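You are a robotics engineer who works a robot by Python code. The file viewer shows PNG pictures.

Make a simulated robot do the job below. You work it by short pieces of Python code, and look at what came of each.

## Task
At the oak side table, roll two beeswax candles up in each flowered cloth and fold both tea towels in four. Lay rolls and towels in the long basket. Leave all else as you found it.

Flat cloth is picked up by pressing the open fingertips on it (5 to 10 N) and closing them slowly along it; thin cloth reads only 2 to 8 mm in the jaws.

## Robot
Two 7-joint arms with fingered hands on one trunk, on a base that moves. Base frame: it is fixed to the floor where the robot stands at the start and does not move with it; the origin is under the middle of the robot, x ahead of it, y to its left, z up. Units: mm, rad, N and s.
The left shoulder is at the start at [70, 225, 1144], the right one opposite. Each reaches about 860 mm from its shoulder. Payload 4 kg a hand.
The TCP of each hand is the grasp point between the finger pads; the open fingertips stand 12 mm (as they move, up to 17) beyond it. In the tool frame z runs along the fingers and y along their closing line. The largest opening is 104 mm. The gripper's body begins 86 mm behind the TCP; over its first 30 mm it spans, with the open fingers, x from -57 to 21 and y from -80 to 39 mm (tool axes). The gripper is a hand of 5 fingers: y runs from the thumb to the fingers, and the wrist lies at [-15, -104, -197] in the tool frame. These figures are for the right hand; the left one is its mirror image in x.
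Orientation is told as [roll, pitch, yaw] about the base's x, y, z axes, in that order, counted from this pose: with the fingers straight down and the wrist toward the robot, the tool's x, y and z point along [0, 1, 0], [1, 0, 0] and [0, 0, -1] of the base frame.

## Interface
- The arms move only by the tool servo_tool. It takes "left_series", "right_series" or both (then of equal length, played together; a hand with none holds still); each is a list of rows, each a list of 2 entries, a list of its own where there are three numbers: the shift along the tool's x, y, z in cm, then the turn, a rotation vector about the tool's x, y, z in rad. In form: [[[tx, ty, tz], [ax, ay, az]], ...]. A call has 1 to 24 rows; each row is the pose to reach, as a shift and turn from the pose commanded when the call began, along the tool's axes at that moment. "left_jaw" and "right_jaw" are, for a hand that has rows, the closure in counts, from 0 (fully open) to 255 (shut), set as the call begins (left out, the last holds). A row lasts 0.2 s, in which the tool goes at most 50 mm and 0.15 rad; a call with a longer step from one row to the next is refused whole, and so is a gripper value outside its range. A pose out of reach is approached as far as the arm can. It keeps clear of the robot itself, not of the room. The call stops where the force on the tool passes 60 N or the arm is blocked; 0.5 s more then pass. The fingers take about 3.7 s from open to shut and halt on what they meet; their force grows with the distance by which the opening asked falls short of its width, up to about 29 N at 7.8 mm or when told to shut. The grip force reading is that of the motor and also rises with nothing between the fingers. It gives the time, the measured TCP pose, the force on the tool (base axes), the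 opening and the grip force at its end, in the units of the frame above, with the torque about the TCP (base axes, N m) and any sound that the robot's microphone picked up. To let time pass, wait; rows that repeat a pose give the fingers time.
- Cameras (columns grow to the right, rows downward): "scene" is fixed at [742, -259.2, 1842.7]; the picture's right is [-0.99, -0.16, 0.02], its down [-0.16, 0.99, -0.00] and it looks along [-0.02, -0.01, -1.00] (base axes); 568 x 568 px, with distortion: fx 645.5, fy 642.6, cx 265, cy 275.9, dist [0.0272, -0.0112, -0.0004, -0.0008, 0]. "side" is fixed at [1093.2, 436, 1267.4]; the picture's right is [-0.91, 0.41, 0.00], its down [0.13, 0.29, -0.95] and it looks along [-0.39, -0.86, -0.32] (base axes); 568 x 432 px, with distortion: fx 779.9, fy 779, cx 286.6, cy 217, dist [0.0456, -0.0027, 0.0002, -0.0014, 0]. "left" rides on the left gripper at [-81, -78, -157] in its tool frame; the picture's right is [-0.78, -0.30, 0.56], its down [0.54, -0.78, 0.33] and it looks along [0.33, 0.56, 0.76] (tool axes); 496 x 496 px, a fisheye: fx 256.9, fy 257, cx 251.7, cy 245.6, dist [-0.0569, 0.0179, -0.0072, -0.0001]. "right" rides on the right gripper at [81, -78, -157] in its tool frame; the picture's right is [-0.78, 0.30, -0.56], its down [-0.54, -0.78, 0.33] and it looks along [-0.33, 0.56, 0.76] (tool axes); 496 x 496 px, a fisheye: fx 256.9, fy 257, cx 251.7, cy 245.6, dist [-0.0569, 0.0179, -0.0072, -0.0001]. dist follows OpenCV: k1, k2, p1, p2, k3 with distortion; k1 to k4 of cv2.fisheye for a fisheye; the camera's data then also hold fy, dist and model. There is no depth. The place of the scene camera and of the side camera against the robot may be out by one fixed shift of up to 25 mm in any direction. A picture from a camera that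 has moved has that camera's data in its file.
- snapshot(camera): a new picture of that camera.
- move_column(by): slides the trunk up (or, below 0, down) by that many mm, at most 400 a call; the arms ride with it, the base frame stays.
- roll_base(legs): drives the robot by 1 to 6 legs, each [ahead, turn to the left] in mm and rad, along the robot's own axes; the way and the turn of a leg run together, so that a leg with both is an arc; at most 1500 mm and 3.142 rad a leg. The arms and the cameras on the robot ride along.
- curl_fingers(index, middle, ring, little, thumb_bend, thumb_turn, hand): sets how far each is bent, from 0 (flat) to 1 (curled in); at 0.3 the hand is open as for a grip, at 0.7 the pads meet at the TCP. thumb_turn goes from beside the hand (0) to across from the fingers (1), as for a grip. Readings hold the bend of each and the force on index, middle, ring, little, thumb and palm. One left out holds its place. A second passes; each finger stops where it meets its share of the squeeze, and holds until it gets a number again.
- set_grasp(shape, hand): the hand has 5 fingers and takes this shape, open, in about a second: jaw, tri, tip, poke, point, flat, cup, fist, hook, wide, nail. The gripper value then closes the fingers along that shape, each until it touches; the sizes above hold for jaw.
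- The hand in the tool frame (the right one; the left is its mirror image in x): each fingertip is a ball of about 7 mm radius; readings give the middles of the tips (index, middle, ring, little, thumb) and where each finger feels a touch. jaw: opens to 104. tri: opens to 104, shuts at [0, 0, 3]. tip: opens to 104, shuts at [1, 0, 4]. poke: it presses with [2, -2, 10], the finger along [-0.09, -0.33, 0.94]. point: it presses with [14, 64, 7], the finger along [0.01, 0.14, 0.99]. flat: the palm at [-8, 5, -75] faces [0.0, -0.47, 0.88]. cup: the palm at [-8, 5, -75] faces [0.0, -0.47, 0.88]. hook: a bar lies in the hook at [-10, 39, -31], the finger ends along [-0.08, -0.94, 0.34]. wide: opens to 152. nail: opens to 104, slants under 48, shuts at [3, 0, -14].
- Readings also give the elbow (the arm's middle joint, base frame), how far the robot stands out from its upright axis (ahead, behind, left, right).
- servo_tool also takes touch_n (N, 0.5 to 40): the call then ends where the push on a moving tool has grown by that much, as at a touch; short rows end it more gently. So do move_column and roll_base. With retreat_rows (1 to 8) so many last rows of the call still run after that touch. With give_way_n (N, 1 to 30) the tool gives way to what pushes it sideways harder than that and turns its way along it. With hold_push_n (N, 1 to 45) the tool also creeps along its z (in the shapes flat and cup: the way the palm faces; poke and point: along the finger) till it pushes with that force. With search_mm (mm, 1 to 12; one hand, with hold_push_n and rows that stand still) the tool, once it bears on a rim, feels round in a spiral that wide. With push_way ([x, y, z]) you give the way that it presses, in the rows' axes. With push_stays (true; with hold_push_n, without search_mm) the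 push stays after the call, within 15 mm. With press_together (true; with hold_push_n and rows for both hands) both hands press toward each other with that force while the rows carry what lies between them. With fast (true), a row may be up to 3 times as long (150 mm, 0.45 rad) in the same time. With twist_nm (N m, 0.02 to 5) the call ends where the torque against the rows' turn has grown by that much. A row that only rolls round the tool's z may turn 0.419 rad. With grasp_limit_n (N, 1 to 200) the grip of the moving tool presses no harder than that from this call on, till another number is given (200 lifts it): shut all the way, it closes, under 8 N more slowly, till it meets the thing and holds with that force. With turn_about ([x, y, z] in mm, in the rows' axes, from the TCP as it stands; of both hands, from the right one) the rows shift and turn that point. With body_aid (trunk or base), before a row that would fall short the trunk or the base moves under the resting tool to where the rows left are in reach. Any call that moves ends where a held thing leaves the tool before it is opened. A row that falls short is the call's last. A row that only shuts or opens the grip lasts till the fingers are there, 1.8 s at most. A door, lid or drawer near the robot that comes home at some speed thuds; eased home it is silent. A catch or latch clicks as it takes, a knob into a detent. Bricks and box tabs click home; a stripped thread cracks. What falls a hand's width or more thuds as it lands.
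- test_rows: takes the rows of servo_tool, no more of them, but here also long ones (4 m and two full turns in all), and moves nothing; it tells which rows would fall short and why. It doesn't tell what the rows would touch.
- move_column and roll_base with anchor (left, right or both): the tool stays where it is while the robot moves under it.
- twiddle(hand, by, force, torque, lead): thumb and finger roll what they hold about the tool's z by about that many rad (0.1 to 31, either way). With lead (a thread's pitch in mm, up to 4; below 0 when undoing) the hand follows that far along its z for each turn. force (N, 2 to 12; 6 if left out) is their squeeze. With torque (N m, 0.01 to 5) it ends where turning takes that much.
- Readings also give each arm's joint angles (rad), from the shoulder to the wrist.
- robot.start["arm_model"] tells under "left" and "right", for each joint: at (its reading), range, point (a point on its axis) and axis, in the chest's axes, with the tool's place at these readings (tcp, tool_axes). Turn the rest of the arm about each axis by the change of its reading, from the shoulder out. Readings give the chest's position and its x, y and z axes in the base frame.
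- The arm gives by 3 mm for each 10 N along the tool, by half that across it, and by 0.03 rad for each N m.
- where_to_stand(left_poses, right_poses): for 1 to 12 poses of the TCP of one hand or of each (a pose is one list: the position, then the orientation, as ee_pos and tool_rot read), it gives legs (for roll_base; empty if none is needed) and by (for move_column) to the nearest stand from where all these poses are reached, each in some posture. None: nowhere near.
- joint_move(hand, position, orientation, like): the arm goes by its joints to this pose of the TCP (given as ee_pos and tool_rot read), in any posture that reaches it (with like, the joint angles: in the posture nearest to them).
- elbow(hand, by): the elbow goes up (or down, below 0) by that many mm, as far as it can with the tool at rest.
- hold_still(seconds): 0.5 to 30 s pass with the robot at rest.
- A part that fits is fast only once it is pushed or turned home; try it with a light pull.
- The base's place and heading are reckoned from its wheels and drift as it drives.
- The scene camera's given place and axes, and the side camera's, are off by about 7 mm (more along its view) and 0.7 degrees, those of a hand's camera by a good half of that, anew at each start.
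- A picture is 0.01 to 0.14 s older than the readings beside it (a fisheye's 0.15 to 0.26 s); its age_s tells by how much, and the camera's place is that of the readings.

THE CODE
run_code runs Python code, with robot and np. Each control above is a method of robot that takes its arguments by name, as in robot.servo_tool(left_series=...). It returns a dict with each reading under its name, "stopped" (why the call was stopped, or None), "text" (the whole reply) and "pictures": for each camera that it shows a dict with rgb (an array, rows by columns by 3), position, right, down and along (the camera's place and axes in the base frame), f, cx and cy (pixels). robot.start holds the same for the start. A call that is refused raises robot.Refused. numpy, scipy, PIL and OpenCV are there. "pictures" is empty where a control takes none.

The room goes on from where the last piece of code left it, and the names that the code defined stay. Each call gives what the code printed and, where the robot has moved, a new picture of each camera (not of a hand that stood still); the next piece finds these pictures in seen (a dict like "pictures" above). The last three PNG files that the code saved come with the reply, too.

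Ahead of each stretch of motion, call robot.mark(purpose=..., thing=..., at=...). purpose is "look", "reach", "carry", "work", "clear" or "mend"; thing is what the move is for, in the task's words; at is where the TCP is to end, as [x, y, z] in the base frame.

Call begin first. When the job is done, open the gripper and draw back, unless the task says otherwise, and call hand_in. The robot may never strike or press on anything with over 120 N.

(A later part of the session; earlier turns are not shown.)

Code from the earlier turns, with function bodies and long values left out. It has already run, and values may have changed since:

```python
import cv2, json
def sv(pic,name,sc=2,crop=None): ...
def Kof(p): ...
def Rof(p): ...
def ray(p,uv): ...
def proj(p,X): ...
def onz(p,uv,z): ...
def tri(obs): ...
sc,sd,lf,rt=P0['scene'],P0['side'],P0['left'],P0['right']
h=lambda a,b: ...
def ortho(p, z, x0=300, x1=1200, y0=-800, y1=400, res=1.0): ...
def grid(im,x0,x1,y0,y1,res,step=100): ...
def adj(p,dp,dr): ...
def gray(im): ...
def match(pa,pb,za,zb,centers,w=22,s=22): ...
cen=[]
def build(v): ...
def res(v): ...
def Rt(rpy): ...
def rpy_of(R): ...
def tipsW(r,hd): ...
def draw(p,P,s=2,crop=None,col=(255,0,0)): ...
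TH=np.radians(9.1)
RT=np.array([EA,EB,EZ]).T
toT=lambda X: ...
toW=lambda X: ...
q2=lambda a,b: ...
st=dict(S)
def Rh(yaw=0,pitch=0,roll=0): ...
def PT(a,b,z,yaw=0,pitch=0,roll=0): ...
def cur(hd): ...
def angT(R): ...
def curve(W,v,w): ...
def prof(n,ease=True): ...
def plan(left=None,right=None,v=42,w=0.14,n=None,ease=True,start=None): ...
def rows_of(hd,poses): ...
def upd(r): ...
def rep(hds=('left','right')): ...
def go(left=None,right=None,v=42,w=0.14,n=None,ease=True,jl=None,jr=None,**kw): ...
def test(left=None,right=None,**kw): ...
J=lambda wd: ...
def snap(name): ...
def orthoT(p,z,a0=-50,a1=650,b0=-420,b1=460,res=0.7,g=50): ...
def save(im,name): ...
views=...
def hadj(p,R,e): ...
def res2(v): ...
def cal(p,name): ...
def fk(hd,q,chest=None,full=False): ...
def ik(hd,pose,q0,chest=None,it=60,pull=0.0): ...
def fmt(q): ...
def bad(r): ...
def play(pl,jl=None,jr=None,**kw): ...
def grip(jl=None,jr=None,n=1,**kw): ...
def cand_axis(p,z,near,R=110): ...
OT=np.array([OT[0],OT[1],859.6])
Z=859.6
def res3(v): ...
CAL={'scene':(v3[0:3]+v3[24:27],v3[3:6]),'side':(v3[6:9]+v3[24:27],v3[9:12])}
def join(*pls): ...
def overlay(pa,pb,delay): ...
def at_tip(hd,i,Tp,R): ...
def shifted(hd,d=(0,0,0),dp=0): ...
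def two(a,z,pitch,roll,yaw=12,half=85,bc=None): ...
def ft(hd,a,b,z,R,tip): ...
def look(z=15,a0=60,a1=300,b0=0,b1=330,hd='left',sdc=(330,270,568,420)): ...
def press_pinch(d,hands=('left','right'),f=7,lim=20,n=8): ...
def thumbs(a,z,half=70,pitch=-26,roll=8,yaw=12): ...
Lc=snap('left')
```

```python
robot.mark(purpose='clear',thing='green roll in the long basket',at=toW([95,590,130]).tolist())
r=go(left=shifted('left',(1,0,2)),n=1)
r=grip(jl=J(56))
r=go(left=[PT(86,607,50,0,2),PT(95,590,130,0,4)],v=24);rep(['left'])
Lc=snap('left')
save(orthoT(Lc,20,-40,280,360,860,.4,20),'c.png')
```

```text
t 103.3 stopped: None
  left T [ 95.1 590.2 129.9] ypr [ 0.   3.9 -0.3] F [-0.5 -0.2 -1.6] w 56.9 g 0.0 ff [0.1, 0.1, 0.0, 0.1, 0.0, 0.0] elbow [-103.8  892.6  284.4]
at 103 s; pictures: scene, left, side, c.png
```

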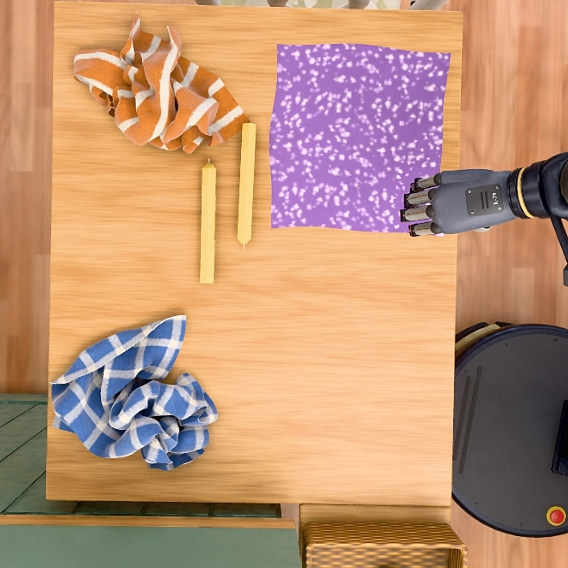

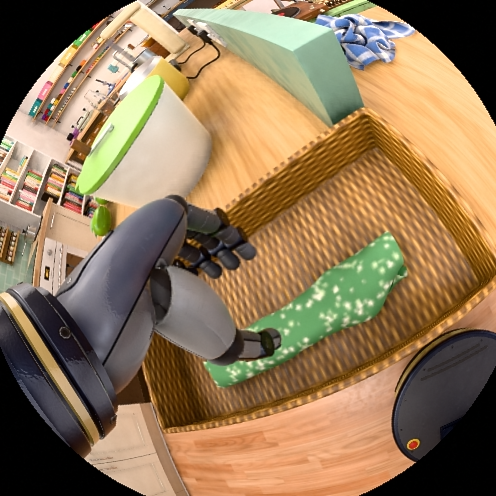

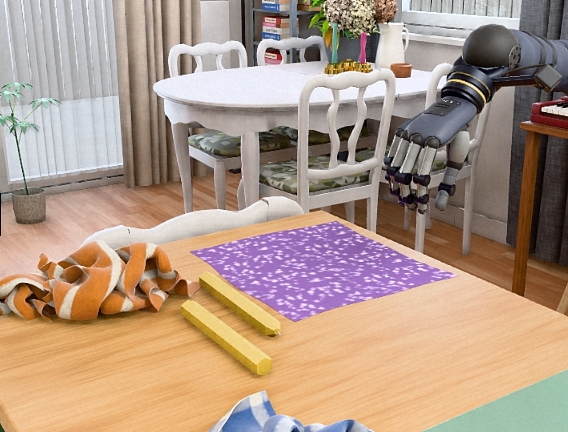

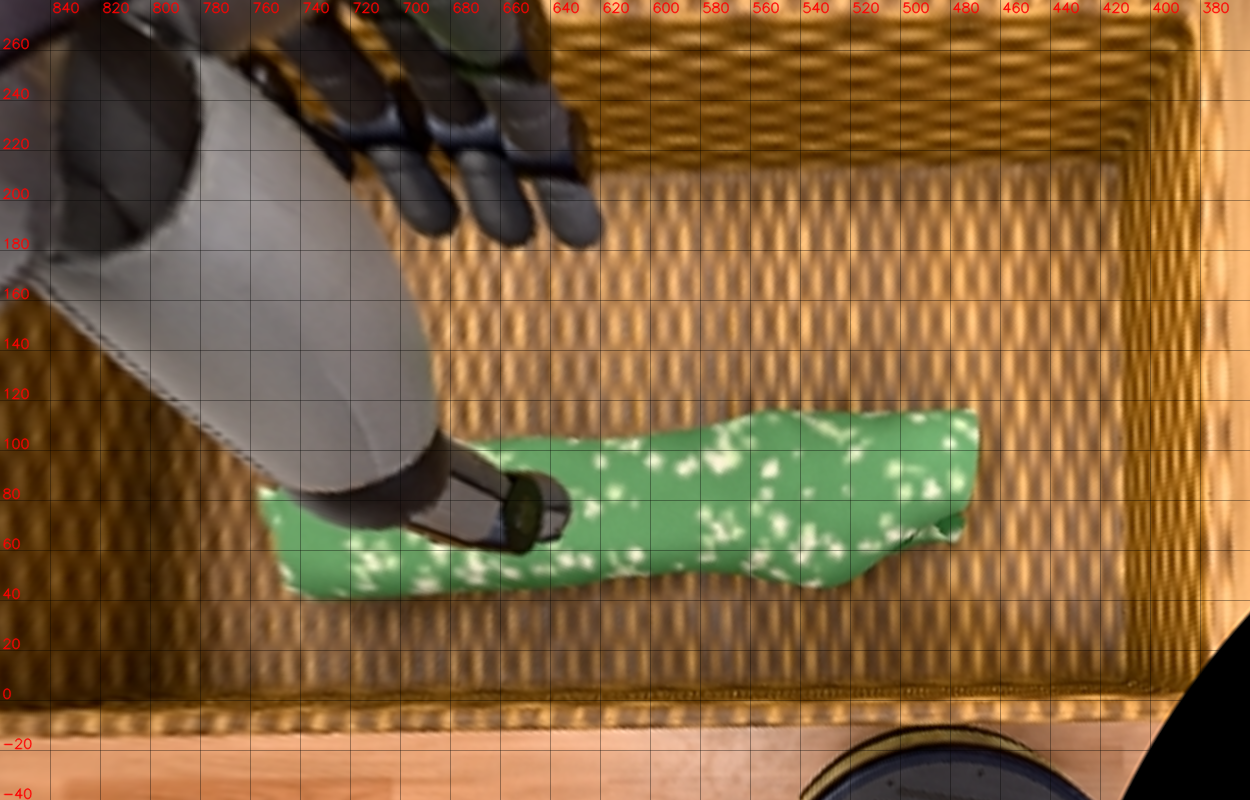

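```python
Rc=snap('right')
ims=[orthoT(p,-859.6,-1300,900,-1600,700,3.5,200) for p in (Rc,views[3][1],cal(sd,'side'))]
save(np.hstack(ims),'c.png')
sv(Rc,'a.png',2)
print('piano corner ray',[toT(onz(cal(sd,'side'),(521,123),z)).round() for z in (700,750,800)])
print('chair top', [toT(onz(cal(sd,'side'),(272,197),z)).round() for z in (750,800,850,900)])
```

```text
piano corner ray [array([-1484., -1208.,  -160.]), array([-1289., -1046.,  -110.]), array([-1093.,  -884.,   -60.])]
chair top [array([-159., -797., -110.]), array([ -71., -658.,  -60.]), array([  16., -520.,  -10.]), array([ 104., -381.,   40.])]
at 103 s; pictures: c.png, a.png
```

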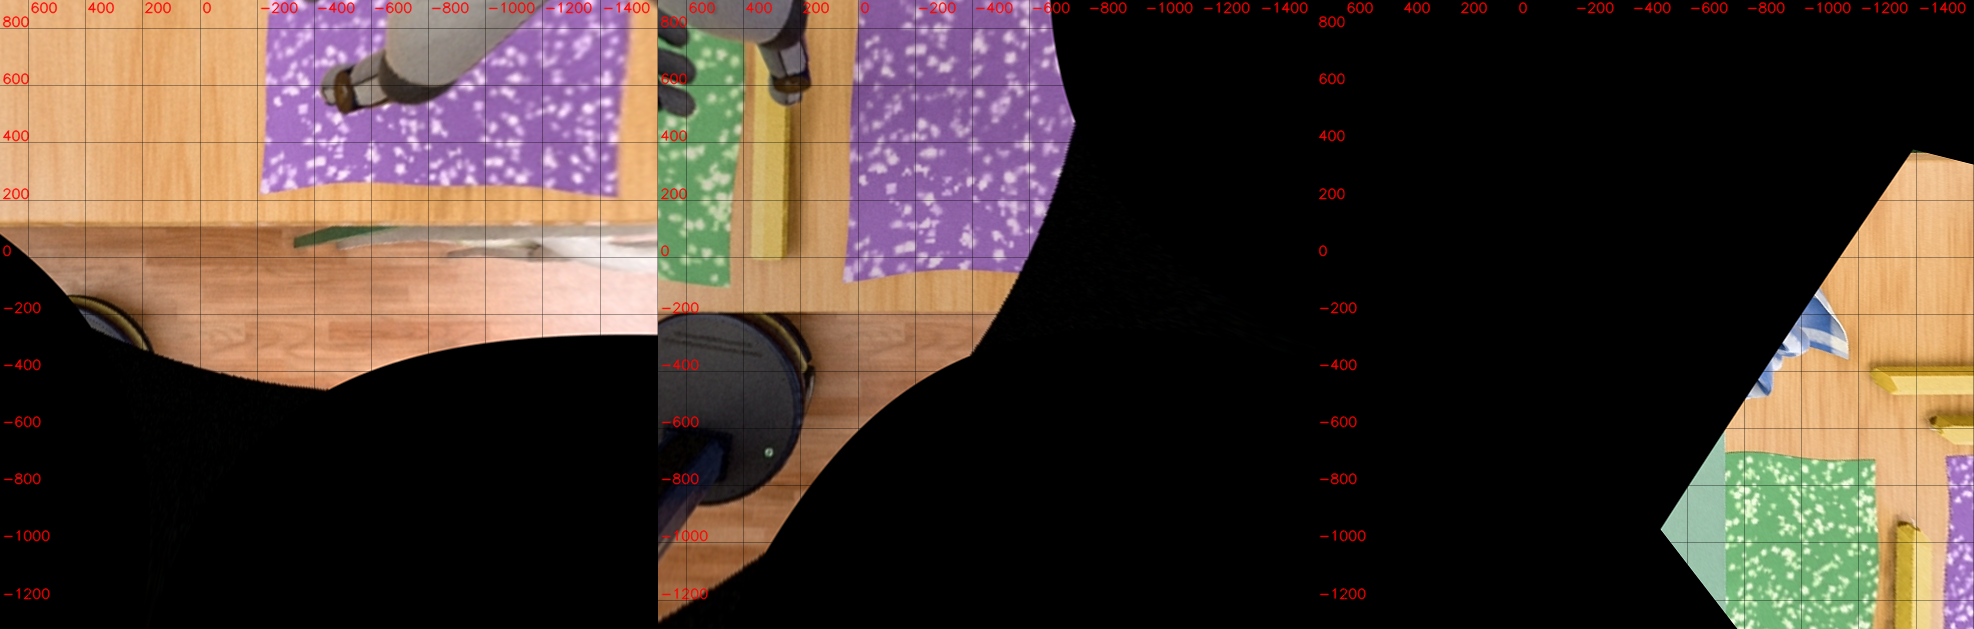

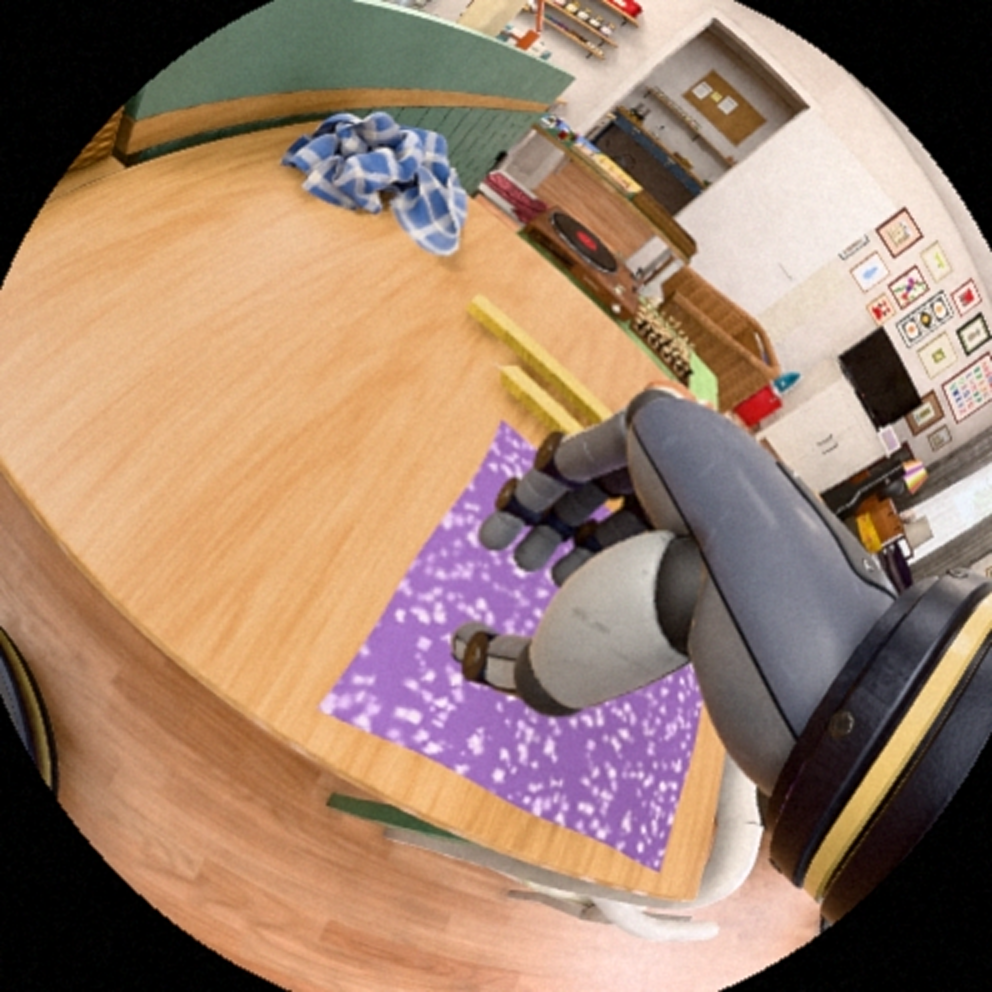

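```python
x,y,hd0=st['robot x, y, heading']
tg=toW([-290,5,0])[:2];d=tg-np.array([x,y]);an=np.arctan2(d[1],d[0])
legs=[[0,float(an-hd0)],[float(np.linalg.norm(d)),0],[0,float(TH-an)]];print(legs)
robot.mark(purpose='reach',thing='beeswax candles beside the purple cloth',at=toW([236,-373,110]).tolist())
r=upd(robot.roll_base(legs=legs));rep();print(st['robot x, y, heading'],toT(st['chest position']))
```

```text
[[0, -1.172119760576598], [413.69059070665537, 0], [0, 1.329944722508082]]
t 112.3 stopped: None
  left T [149.5 274.4 129.7] ypr [10.   4.  -0.3] F [-0.3 -0.7 -1.3] w 56.9 g 0.0 ff [0.0, 0.0, 0.0, 0.0, 0.0, 0.0] elbow [-99.  537.4 283.4]
  right T [ 236.1 -360.9  109.7] ypr [18.2 -8.3  0.5] F [ 1.  -0.6 -0.4] w 29.4 g 0.0 ff [0.0, 0.0, 0.1, 0.0, 0.0, 0.0] elbow [-165.  -538.7  235.4]
[157.6, -378.7, 0.174] [-296.2    7.9  279.6]
at 112 s; pictures: scene, right, left, side
```

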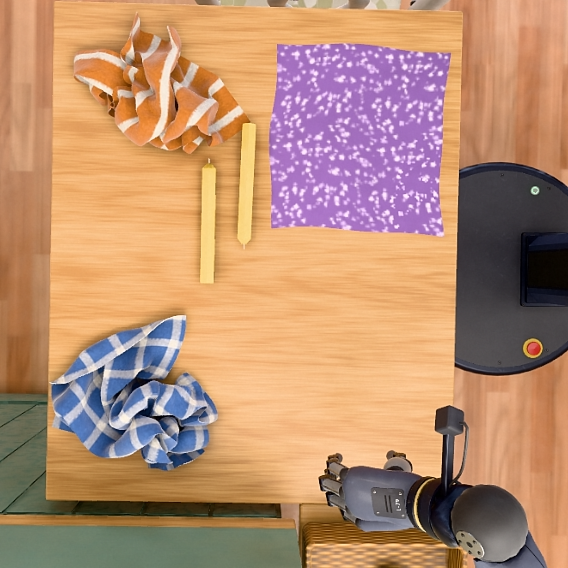

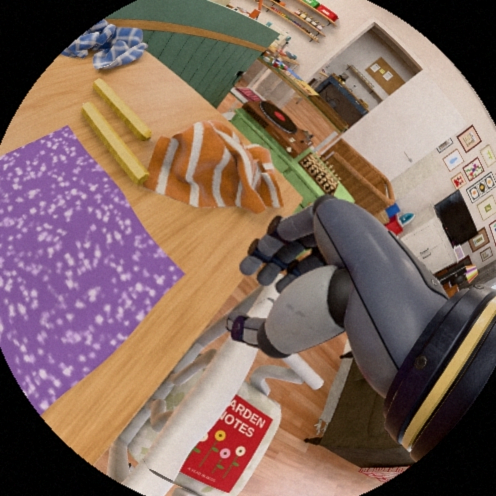

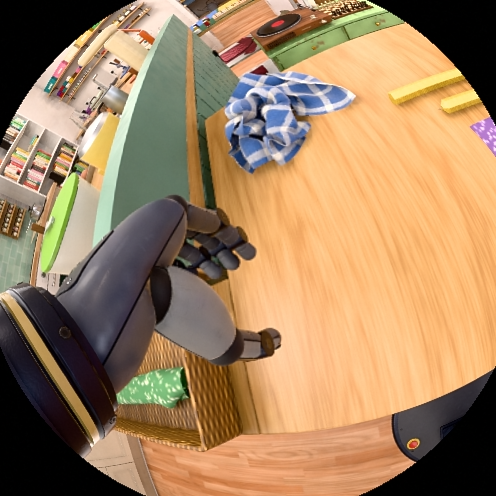

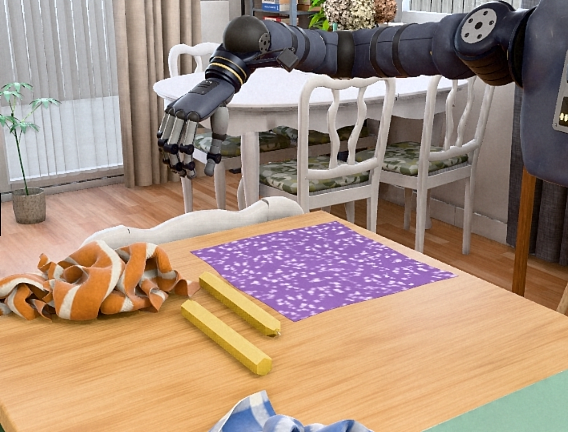

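```python
FIX={'scene':cal(sc,'scene'),'side':cal(sd,'side')}
scn=cal(seen['scene'],'scene');Rc=cal(seen['right'],'right');Lc=cal(seen['left'],'left')
cenp=[c for c in cen if c[1]<-340]
m=match(scn,Rc,861.3,861.3,cenp,w=18,s=25)
A=np.array([onz(scn,x[0],861.3) for x in m.values()]);B=np.array([onz(Rc,x[1],861.3) for x in m.values()])
print(len(m),(toT(B)-toT(A)).mean(0),(toT(B)-toT(A)).std(0))
a=orthoT(scn,0,-30,650,-100,480,1,50);b=orthoT(Lc,0,-30,650,-100,480,1,50)
save(np.hstack([a,b]),'c.png')
# wood grain match for the left camera
def matchT(pa,pb,z,centers,w=40,s=20):
    A=gray(orthoT(pa,z,-50,650,-420,460,1,0));B=gray(orthoT(pb,z,-50,650,-420,460,1,0));out=[]
    for (a,b) in centers:
        v=int(650-a);u=int(460-b);T=A[v-w:v+w+1,u-w:u+w+1];I=B[v-w-s:v+w+s+1,u-w-s:u+w+s+1]
        if I.shape!=(2*(w+s)+1,)*2: continue
        r=cv2.matchTemplate(I,T,cv2.TM_CCOEFF_NORMED);_,m,_,l=cv2.minMaxLoc(r)
        out.append((a,b,-(l[1]-s),-(l[0]-s),m))
    return np.array(out)
print(np.array2string(matchT(scn,Lc,0,[(80,100),(80,180),(160,100),(160,180),(250,100),(250,200),(300,280),(270,-40),(30,150)]),precision=2))
print(np.array2string(np.c_[toT(A)[:,:2],(toT(B)-toT(A))[:,:2]][::3],precision=1))
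```

```text
15 [-7.   4.7  0. ] [1.7 0.9 0. ]
[[ 80.   100.    -1.     4.     0.3 ]
 [ 80.   180.    -7.     4.     0.95]
 [160.   100.    -7.     4.     0.95]
 [160.   180.    -7.     4.     0.95]
 [250.   100.    -7.     4.     0.95]
 [250.   200.    -8.     4.     0.94]
 [300.   280.    -6.     4.     0.9 ]
 [270.   -40.    -5.     4.     0.52]
 [ 30.   150.    -7.     4.     0.81]]
[[  41.2 -174.8   -0.7    8.1]
 [ 134.2 -276.8   -7.4    4.4]
 [ 182.6 -227.8   -7.4    4.5]
 [ 186.4  -77.5   -7.4    4.3]
 [ 230.9 -178.8   -7.2    5. ]]
at 112 s; pictures: c.png
```

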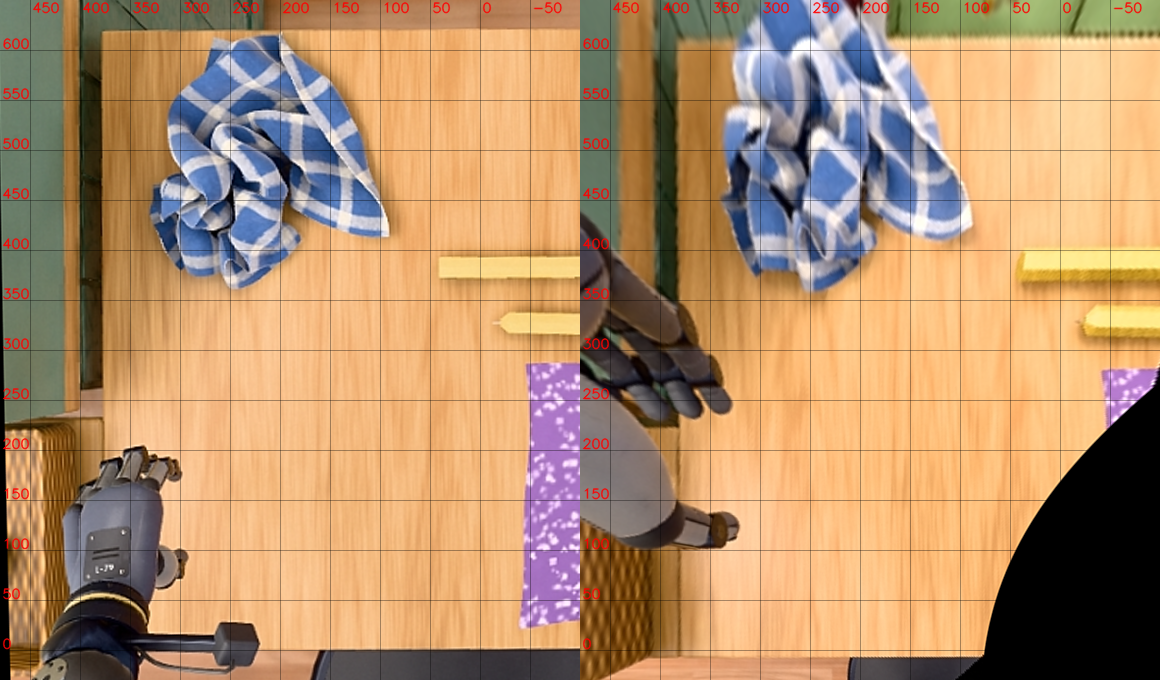

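```python
DR=RT@np.array([-7.2,4.3,0]);OT=OT+DR
for k in CAL: CAL[k]=(CAL[k][0]+DR,CAL[k][1])
scn=cal(seen['scene'],'scene')
for k,uv in {'C':[h(498,247),h(488,491)],'D':[h(414,567),h(418,325)]}.items():
    e=toT(onz(scn,uv,Z+12));print(k,e.ravel(),e.mean(0))
print('purple',toT(onz(scn,[h(543,455),h(555,88),h(902,106),h(888,472)],Z+1.5)).ravel())
robot.mark(purpose='reach',thing='beeswax candle behind the purple cloth',at=toW([326,-109,13]).tolist())
WR=[PT(300,-190,92,4,-3),PT(325.5,-111,50,-1.2,0),PT(325.5,-109.5,28,-1.2,0)]
WL=[PT(260,200,125,3,0),PT(330,130,105,0,-4)]
test(left=WL,right=WR)
r=go(left=WL,right=WR,v=32,jl=J(38),jr=J(38));rep()
save(orthoT(snap('right'),10,230,440,-260,80,.35,20),'c.png')
```

```text
C [ 323.8 -201.5   12.   327.   -17.    12. ] [ 325.4 -109.3   12. ]
D [ 381.5   42.    12.   382.6 -141.2   12. ] [382.1 -49.6  12. ]
purple [ 286.   -46.     1.5  283.5 -325.6    1.5   19.4 -318.6    1.5   21.9  -39.4    1.5]
9 rows: every row is in reach
left fingertips at the last pose, as now bent (base frame): [[783.0, -156.0, 963.0], [781.0, -139.0, 963.0], [777.0, -123.0, 966.0], [777.0, -107.0, 979.0], [711.0, -161.0, 959.0]]
right fingertips at the last pose, as now bent (base frame): [[800.0, -384.0, 884.0], [804.0, -400.0, 884.0], [805.0, -417.0, 888.0], [810.0, -431.0, 900.0], [758.0, -396.0, 885.0]]
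t 115.0 stopped: None
  left T [330.1 130.1 105.2] ypr [ 0.2 -3.8  0.2] F [ 0.1 -0.8 -0.7] w 38.0 g 0.1 ff [0.0, 0.1, 0.1, 0.0, 0.1, 0.0] elbow [ 54.5 409.4 265.4]
  right T [ 325.  -109.1   28.1] ypr [-1.3 -0.1 -0.1] F [1.4 0.9 0. ] w 38.0 g 0.1 ff [0.0, 0.0, 0.0, 0.0, 0.0, 0.1] elbow [  42.4 -355.3  123.4]
at 115 s; pictures: scene, right, left, side, c.png
```

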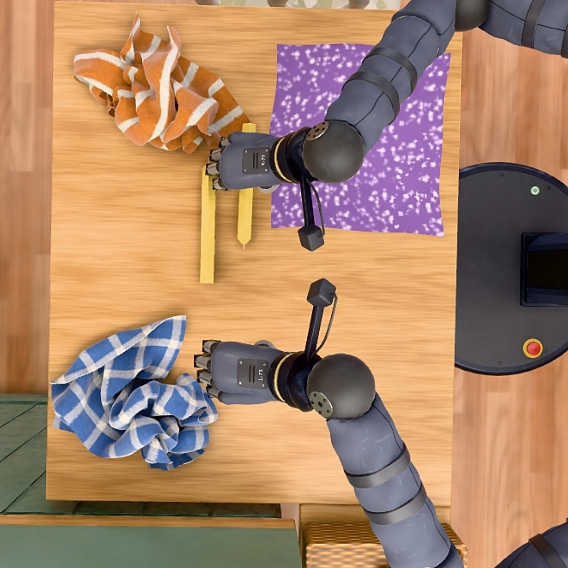

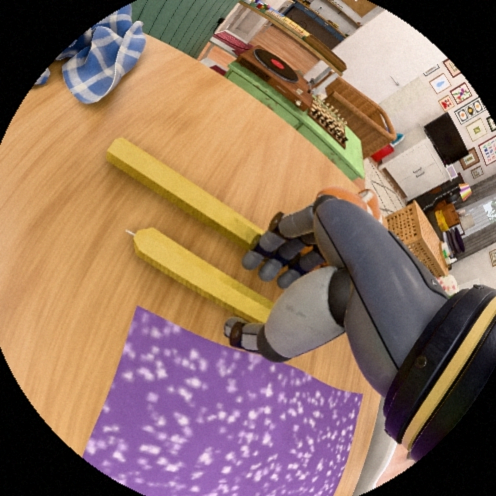

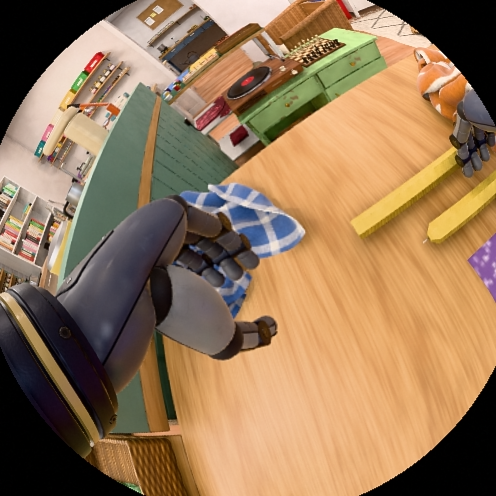

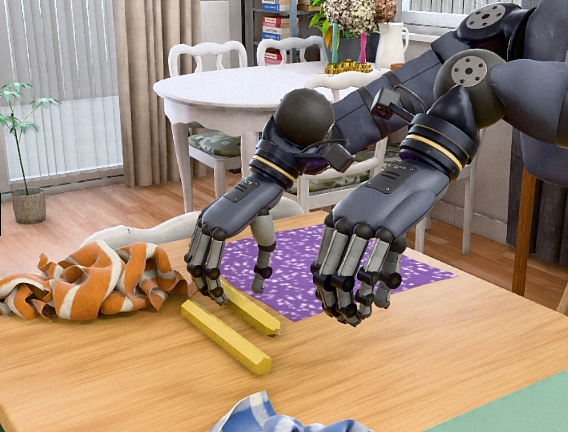

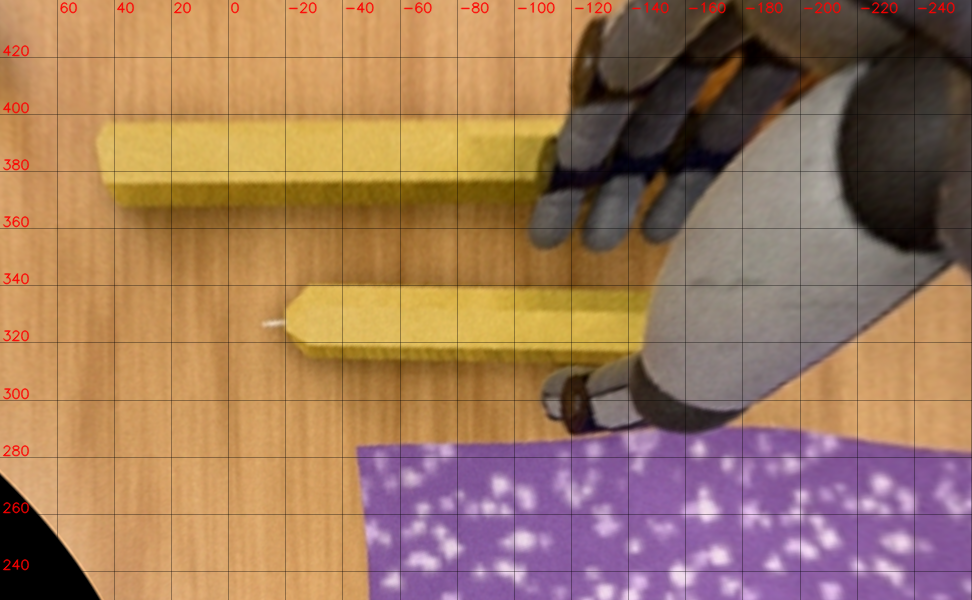

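```python
r=go(right=PT(325.5,-109.5,13,-1.2,0),v=8);rep(['right'])
r=grip(jr=J(8),grasp_limit_n=12);rep(['right'])
robot.mark(purpose='carry',thing='beeswax candle onto the purple cloth',at=toW([168,-182,16]).tolist())
pl=overlay(plan(right=[PT(323,-110,40,-1),PT(240,-160,50,2),PT(170,-182,36,3),PT(168,-182,22,3)],v=22),plan(left=[PT(370,20,85,0,-1),PT(382,-46,50,0,0),PT(382,-49,30,0,0)],v=24),4)
r=play(pl);rep()
save(orthoT(snap('scene'),15,0,440,-360,80,.45,20),'c.png')
```

```text
t 115.9 stopped: None
  right T [ 325.5 -110.    12.9] ypr [-1.3  0.   0. ] F [-0.8  1.6  0.7] w 38.0 g 0.0 ff [0.0, 0.0, 0.0, 0.0, 0.0, 0.1] elbow [  38.3 -355.7  116.4]
t 117.2 stopped: None
  right T [ 325.8 -110.2   12.4] ypr [-1.3  0.  -0.1] F [0.6 0.9 0. ] w 21.4 g 12.0 ff [5.8, 2.8, 1.6, 0.0, 9.6, 0.1] elbow [  38.3 -355.7  116.4]
  ! right_touch: [[6.0, 12.8, 1.5], [-10.6, 10.7, 1.2], [-26.6, 8.3, 2.1], -, [1.3, -11.3, 0.0]]
t 120.9 stopped: None
  left T [381.  -50.1  30.6] ypr [-0.3 -0.4  0. ] F [ 1.  -0.1 -0.9] w 38.0 g 0.1 ff [0.0, 0.0, 0.0, 0.1, 0.0, 0.0] elbow [105.  225.1 237.4]
  right T [ 168.2 -182.5   22.5] ypr [3.3 0.3 0.4] F [ 0.4 -0.8 -0.6] w 19.6 g 12.0 ff [5.3, 2.4, 2.2, 0.0, 9.2, 0.1] elbow [ -63.9 -468.9  123.4]
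  ! right_touch: [[7.1, 12.9, 2.0], [-9.8, 11.4, 2.0], [-27.1, 10.0, 2.3], -, [-0.3, -11.2, 1.3]]
at 121 s; pictures: scene, right, left, side, c.png
```

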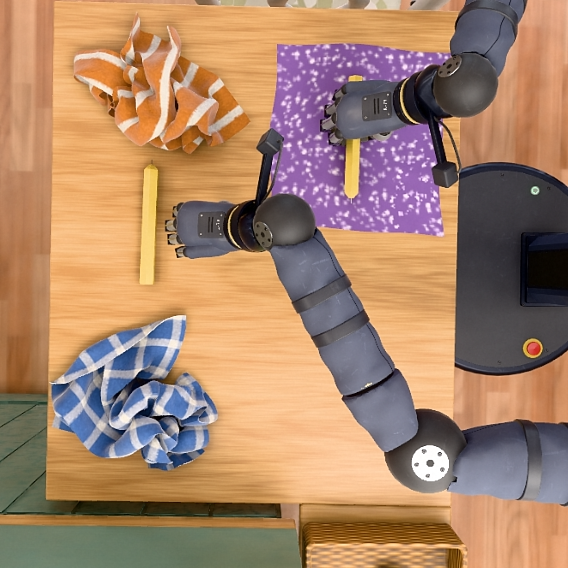

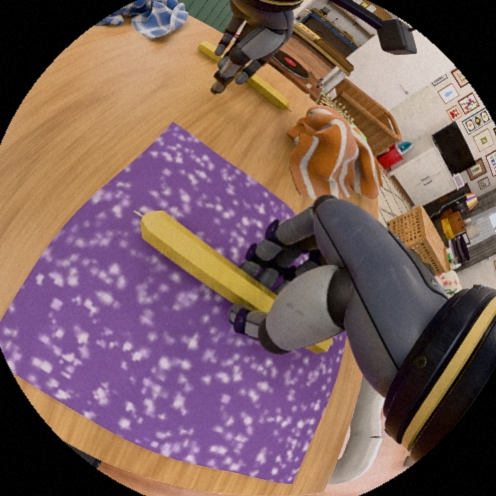

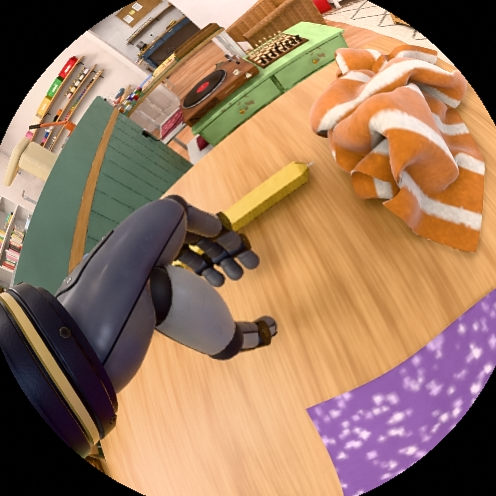

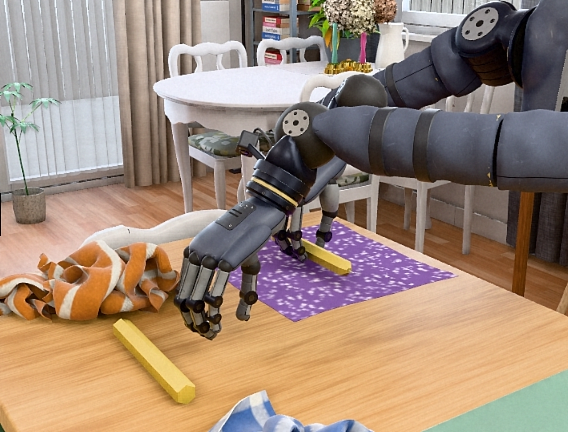

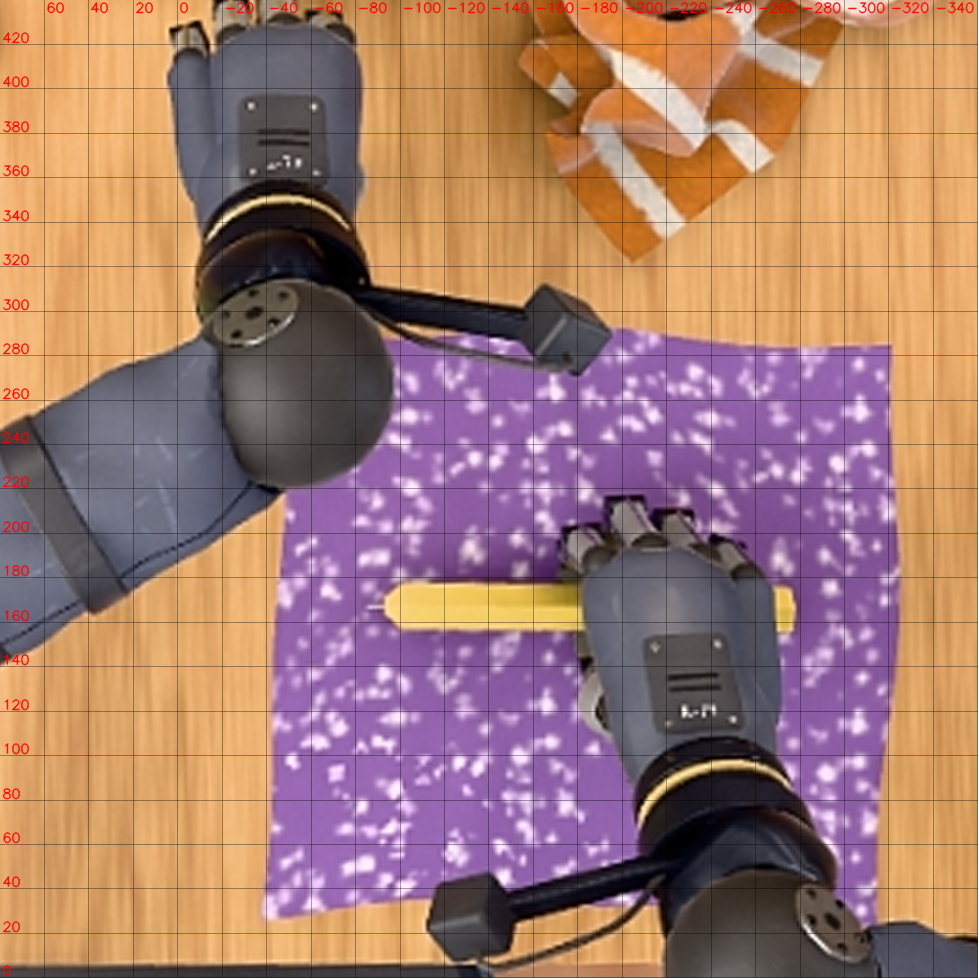

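```python
scn=cal(seen['scene'],'scene')
e=toT(onz(scn,[(146.5,284),(151,163)],Z+12));print(e.ravel(),e.mean(0));D=e.mean(0);yD=-np.degrees(np.arctan((e[0,0]-e[1,0])/(e[0,1]-e[1,1])));print(yD)
WL=[PT(430,-48,62,0,-2),PT(D[0],D[1],46,yD,0),PT(D[0],D[1],26,yD,0)]
test(left=WL+[PT(D[0],D[1],13,yD,0)])
print(ik('left',PT(D[0],D[1],13,yD,0),st['left_joint angles']))
r=go(right=PT(168,-180,15.5,3.5),v=4);rep(['right'])
r=grip(jr=J(36))
robot.mark(purpose='reach',thing='last beeswax candle',at=toW([D[0],D[1],13]).tolist())
r=go(right=[PT(170,-184,46,4),PT(205,-290,72,10),PT(225,-365,75,12,0,3)],left=WL,v=26);rep()
save(np.hstack([orthoT(snap('scene'),12,100,540,-360,80,.6,20),orthoT(snap('left'),10,100,540,-360,80,.6,20)]),'c.png')
```

```text
[ 472.1   45.3   12.   469.3 -137.7   12. ] [470.7 -46.2  12. ]
-0.884955272281499
5 rows: left hand would fall short: row 4, 5 (row 4: the arm would meet the robot's body; short by 13.0 mm and 0.0 rad; no clear posture reaches the last pose from here; it does with the base 100.0 mm ahead and 0.0 to the left; it does with the tool turned by [0.07, -0.524, 0.0] rad about the base axes; with body_aid the robot looks for a place from which the rows are in reach)
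left fingertips at the last pose, as now bent (base frame): [[941.0, -309.0, 868.0], [938.0, -292.0, 868.0], [937.0, -276.0, 871.0], [937.0, -260.0, 884.0], [888.0, -310.0, 870.0]]
(array([ 1.4, -0.4, -1.4,  0.1,  1.1, -0.9,  0.6]), np.float64(11.129848251650884), 0.01357478589726953)
t 121.6 stopped: None
  right T [ 168.  -180.3   15.7] ypr [ 3.3 -0.2 -0.2] F [ 0.1  1.4 -1.7] w 19.6 g 12.2 ff [5.4, 2.2, 1.9, 0.0, 9.0, 0.0] elbow [ -64.7 -467.8  119.4]
  ! right_touch: [[6.9, 11.9, 2.3], [-9.3, 10.5, 1.9], [-27.9, 9.5, 2.0], -, [0.2, -11.3, 1.6]]
t 125.1 stopped: None
  left T [467.4 -45.8  47.3] ypr [-1.  -0.1 -0.1] F [ 0.4 -1.2  0.1] w 38.0 g 0.0 ff [0.0, 0.1, 0.0, 0.0, 0.1, 0.0] elbow [ 84.2 107.9 258.4]
  right T [ 218.  -334.1   74.6] ypr [11.5 -0.1  1.4] F [1.  0.  0.3] w 35.8 g 0.0 ff [0.0, 0.1, 0.0, 0.0, 0.0, 0.0] elbow [-140.3 -534.7  211.4]
  ! left hand out of reach, approached as far as the arm can: row 8 (row 8: the arm is stretched; short by 5.0 mm and 0.0 rad)
at 125 s; pictures: scene, right, left, side, c.png
```

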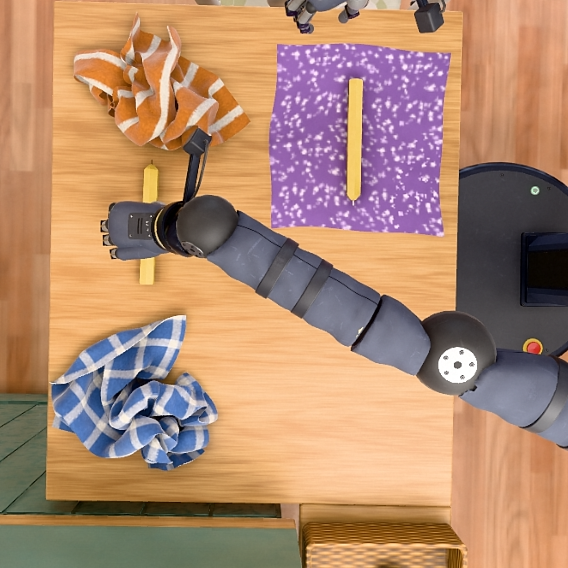

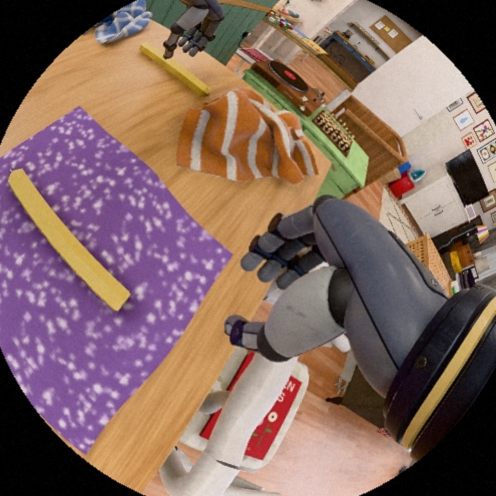

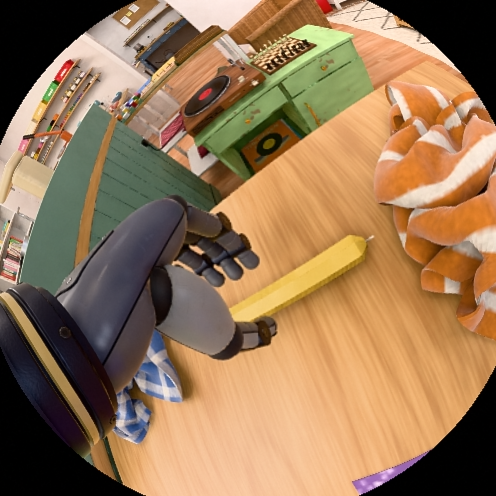

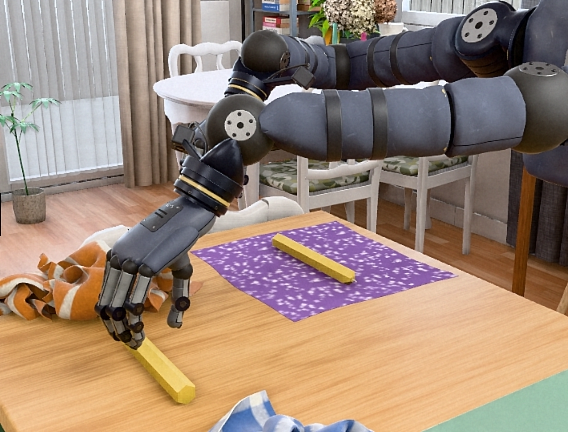

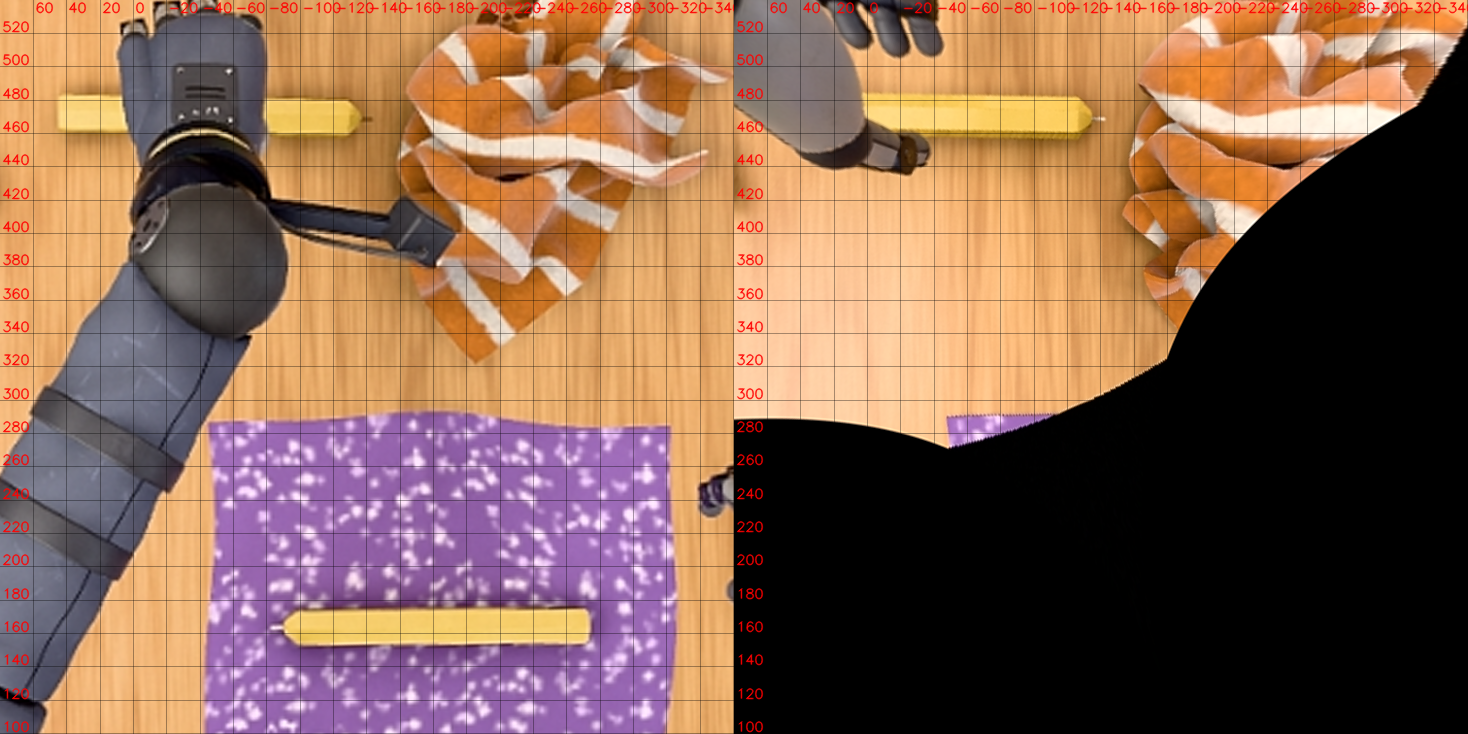

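```python
WL=[PT(470.5,-46,28,-2,-7),PT(470.7,-46,13.8,-2,-7)]
test(left=WL)
r=go(left=WL,v=10);rep(['left']);print(toT(tipsW(st,'left')).ravel())
if not bad(r):
    r=grip(jl=J(8),grasp_limit_n=12);rep(['left'])
    save(orthoT(snap('scene'),12,400,540,-200,80,.4,20),'c.png')
```

```text
2 rows: every row is in reach
left fingertips at the last pose, as now bent (base frame): [[941.0, -309.0, 872.0], [938.0, -292.0, 872.0], [937.0, -276.0, 875.0], [935.0, -260.0, 889.0], [888.0, -310.0, 867.0]]
t 126.3 stopped: None
  left T [469.5 -46.6  16. ] ypr [-1.9 -7.   0.1] F [-0.2 -2.3  4.9] w 38.0 g 0.1 ff [0.1, 0.0, 0.1, 0.1, 3.4, 0.1] elbow [ 96.5 159.6 227.4]
  ! left_touch: [-, -, -, -, [-3.9, -30.8, 11.8]]
[494.9 -53.4  15.1 496.5 -36.5  15.2 497.9 -20.1  18.5 497.4  -4.7  31.3 442.5 -46.2   9. ]
t 127.6 stopped: None
  left T [470.6 -47.   15. ] ypr [-2.  -7.1  0.1] F [ 0.4 -1.9  4.5] w 18.1 g 11.4 ff [6.0, 3.6, 2.3, 0.0, 10.3, 0.0] elbow [ 96.2 157.6 227.4]
  ! left_touch: [[-5.2, 11.3, 5.0], [11.4, 11.1, 6.6], [28.3, 10.2, 0.9], -, [0.0, -11.5, 1.0]]
at 128 s; pictures: scene, left, side, c.png
```

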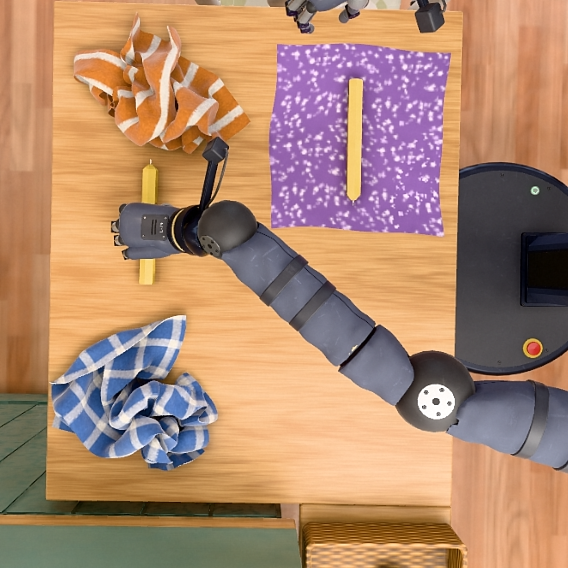

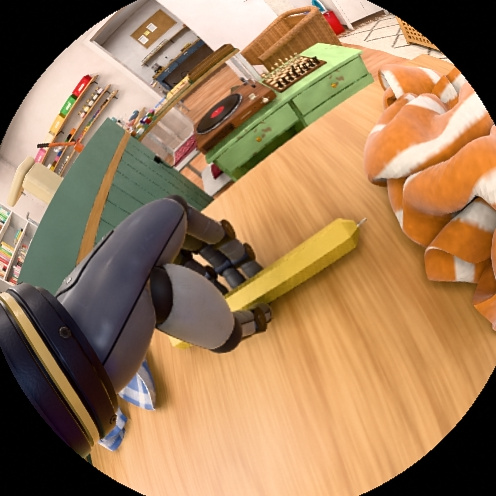

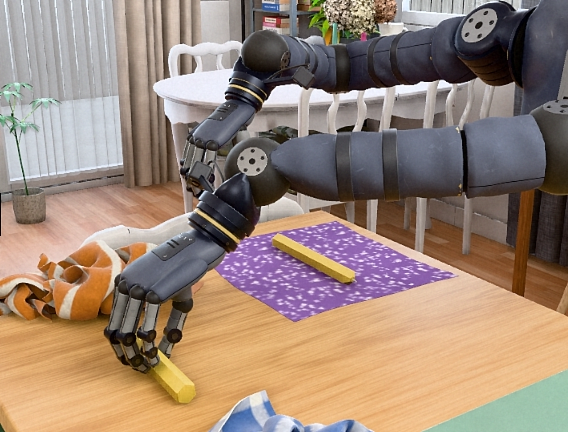

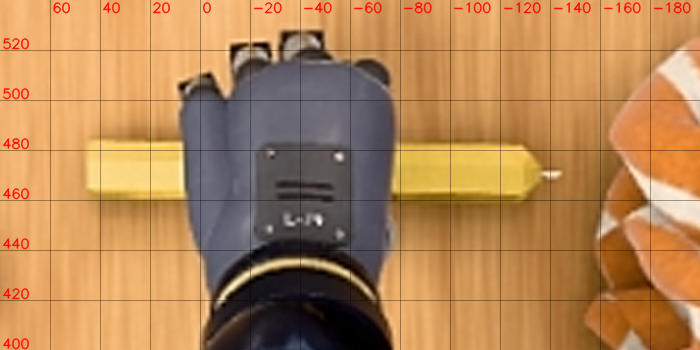

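```python
robot.mark(purpose='carry',thing='last beeswax candle onto the purple cloth',at=toW([210,-182,17]).tolist())
r=go(left=[PT(462,-46,40,-2,-7),PT(330,-75,58,-1,-3),PT(225,-175,50,-1,0),PT(210,-182,32,-1,0),PT(210,-182,17.5,-1,0)],v=26);rep()
save(orthoT(snap('scene'),12,100,320,-360,0,.4,20),'c.png')
```

```text
t 131.1 stopped: None
  left T [ 210.8 -182.7   17.3] ypr [-0.7  0.4 -0.2] F [-1.7 -1.9 -0.6] w 16.3 g 12.0 ff [5.3, 3.1, 1.4, 0.0, 9.9, 0.0] elbow [ 93.2 144.9 228.4]
  right T [ 218.  -334.5   74.5] ypr [11.5 -0.1  1.4] F [ 0.8 -0.3 -1.7] w 35.8 g 0.0 ff [0.0, 0.0, 0.0, 0.0, 0.0, 0.1] elbow [-140.4 -535.7  214.4]
  ! left_touch: [[-5.8, 11.1, 4.8], [10.6, 10.0, 4.4], [27.7, 6.8, 1.9], -, [-0.9, -11.9, 2.1]]
at 131 s; pictures: scene, left, side, c.png
```

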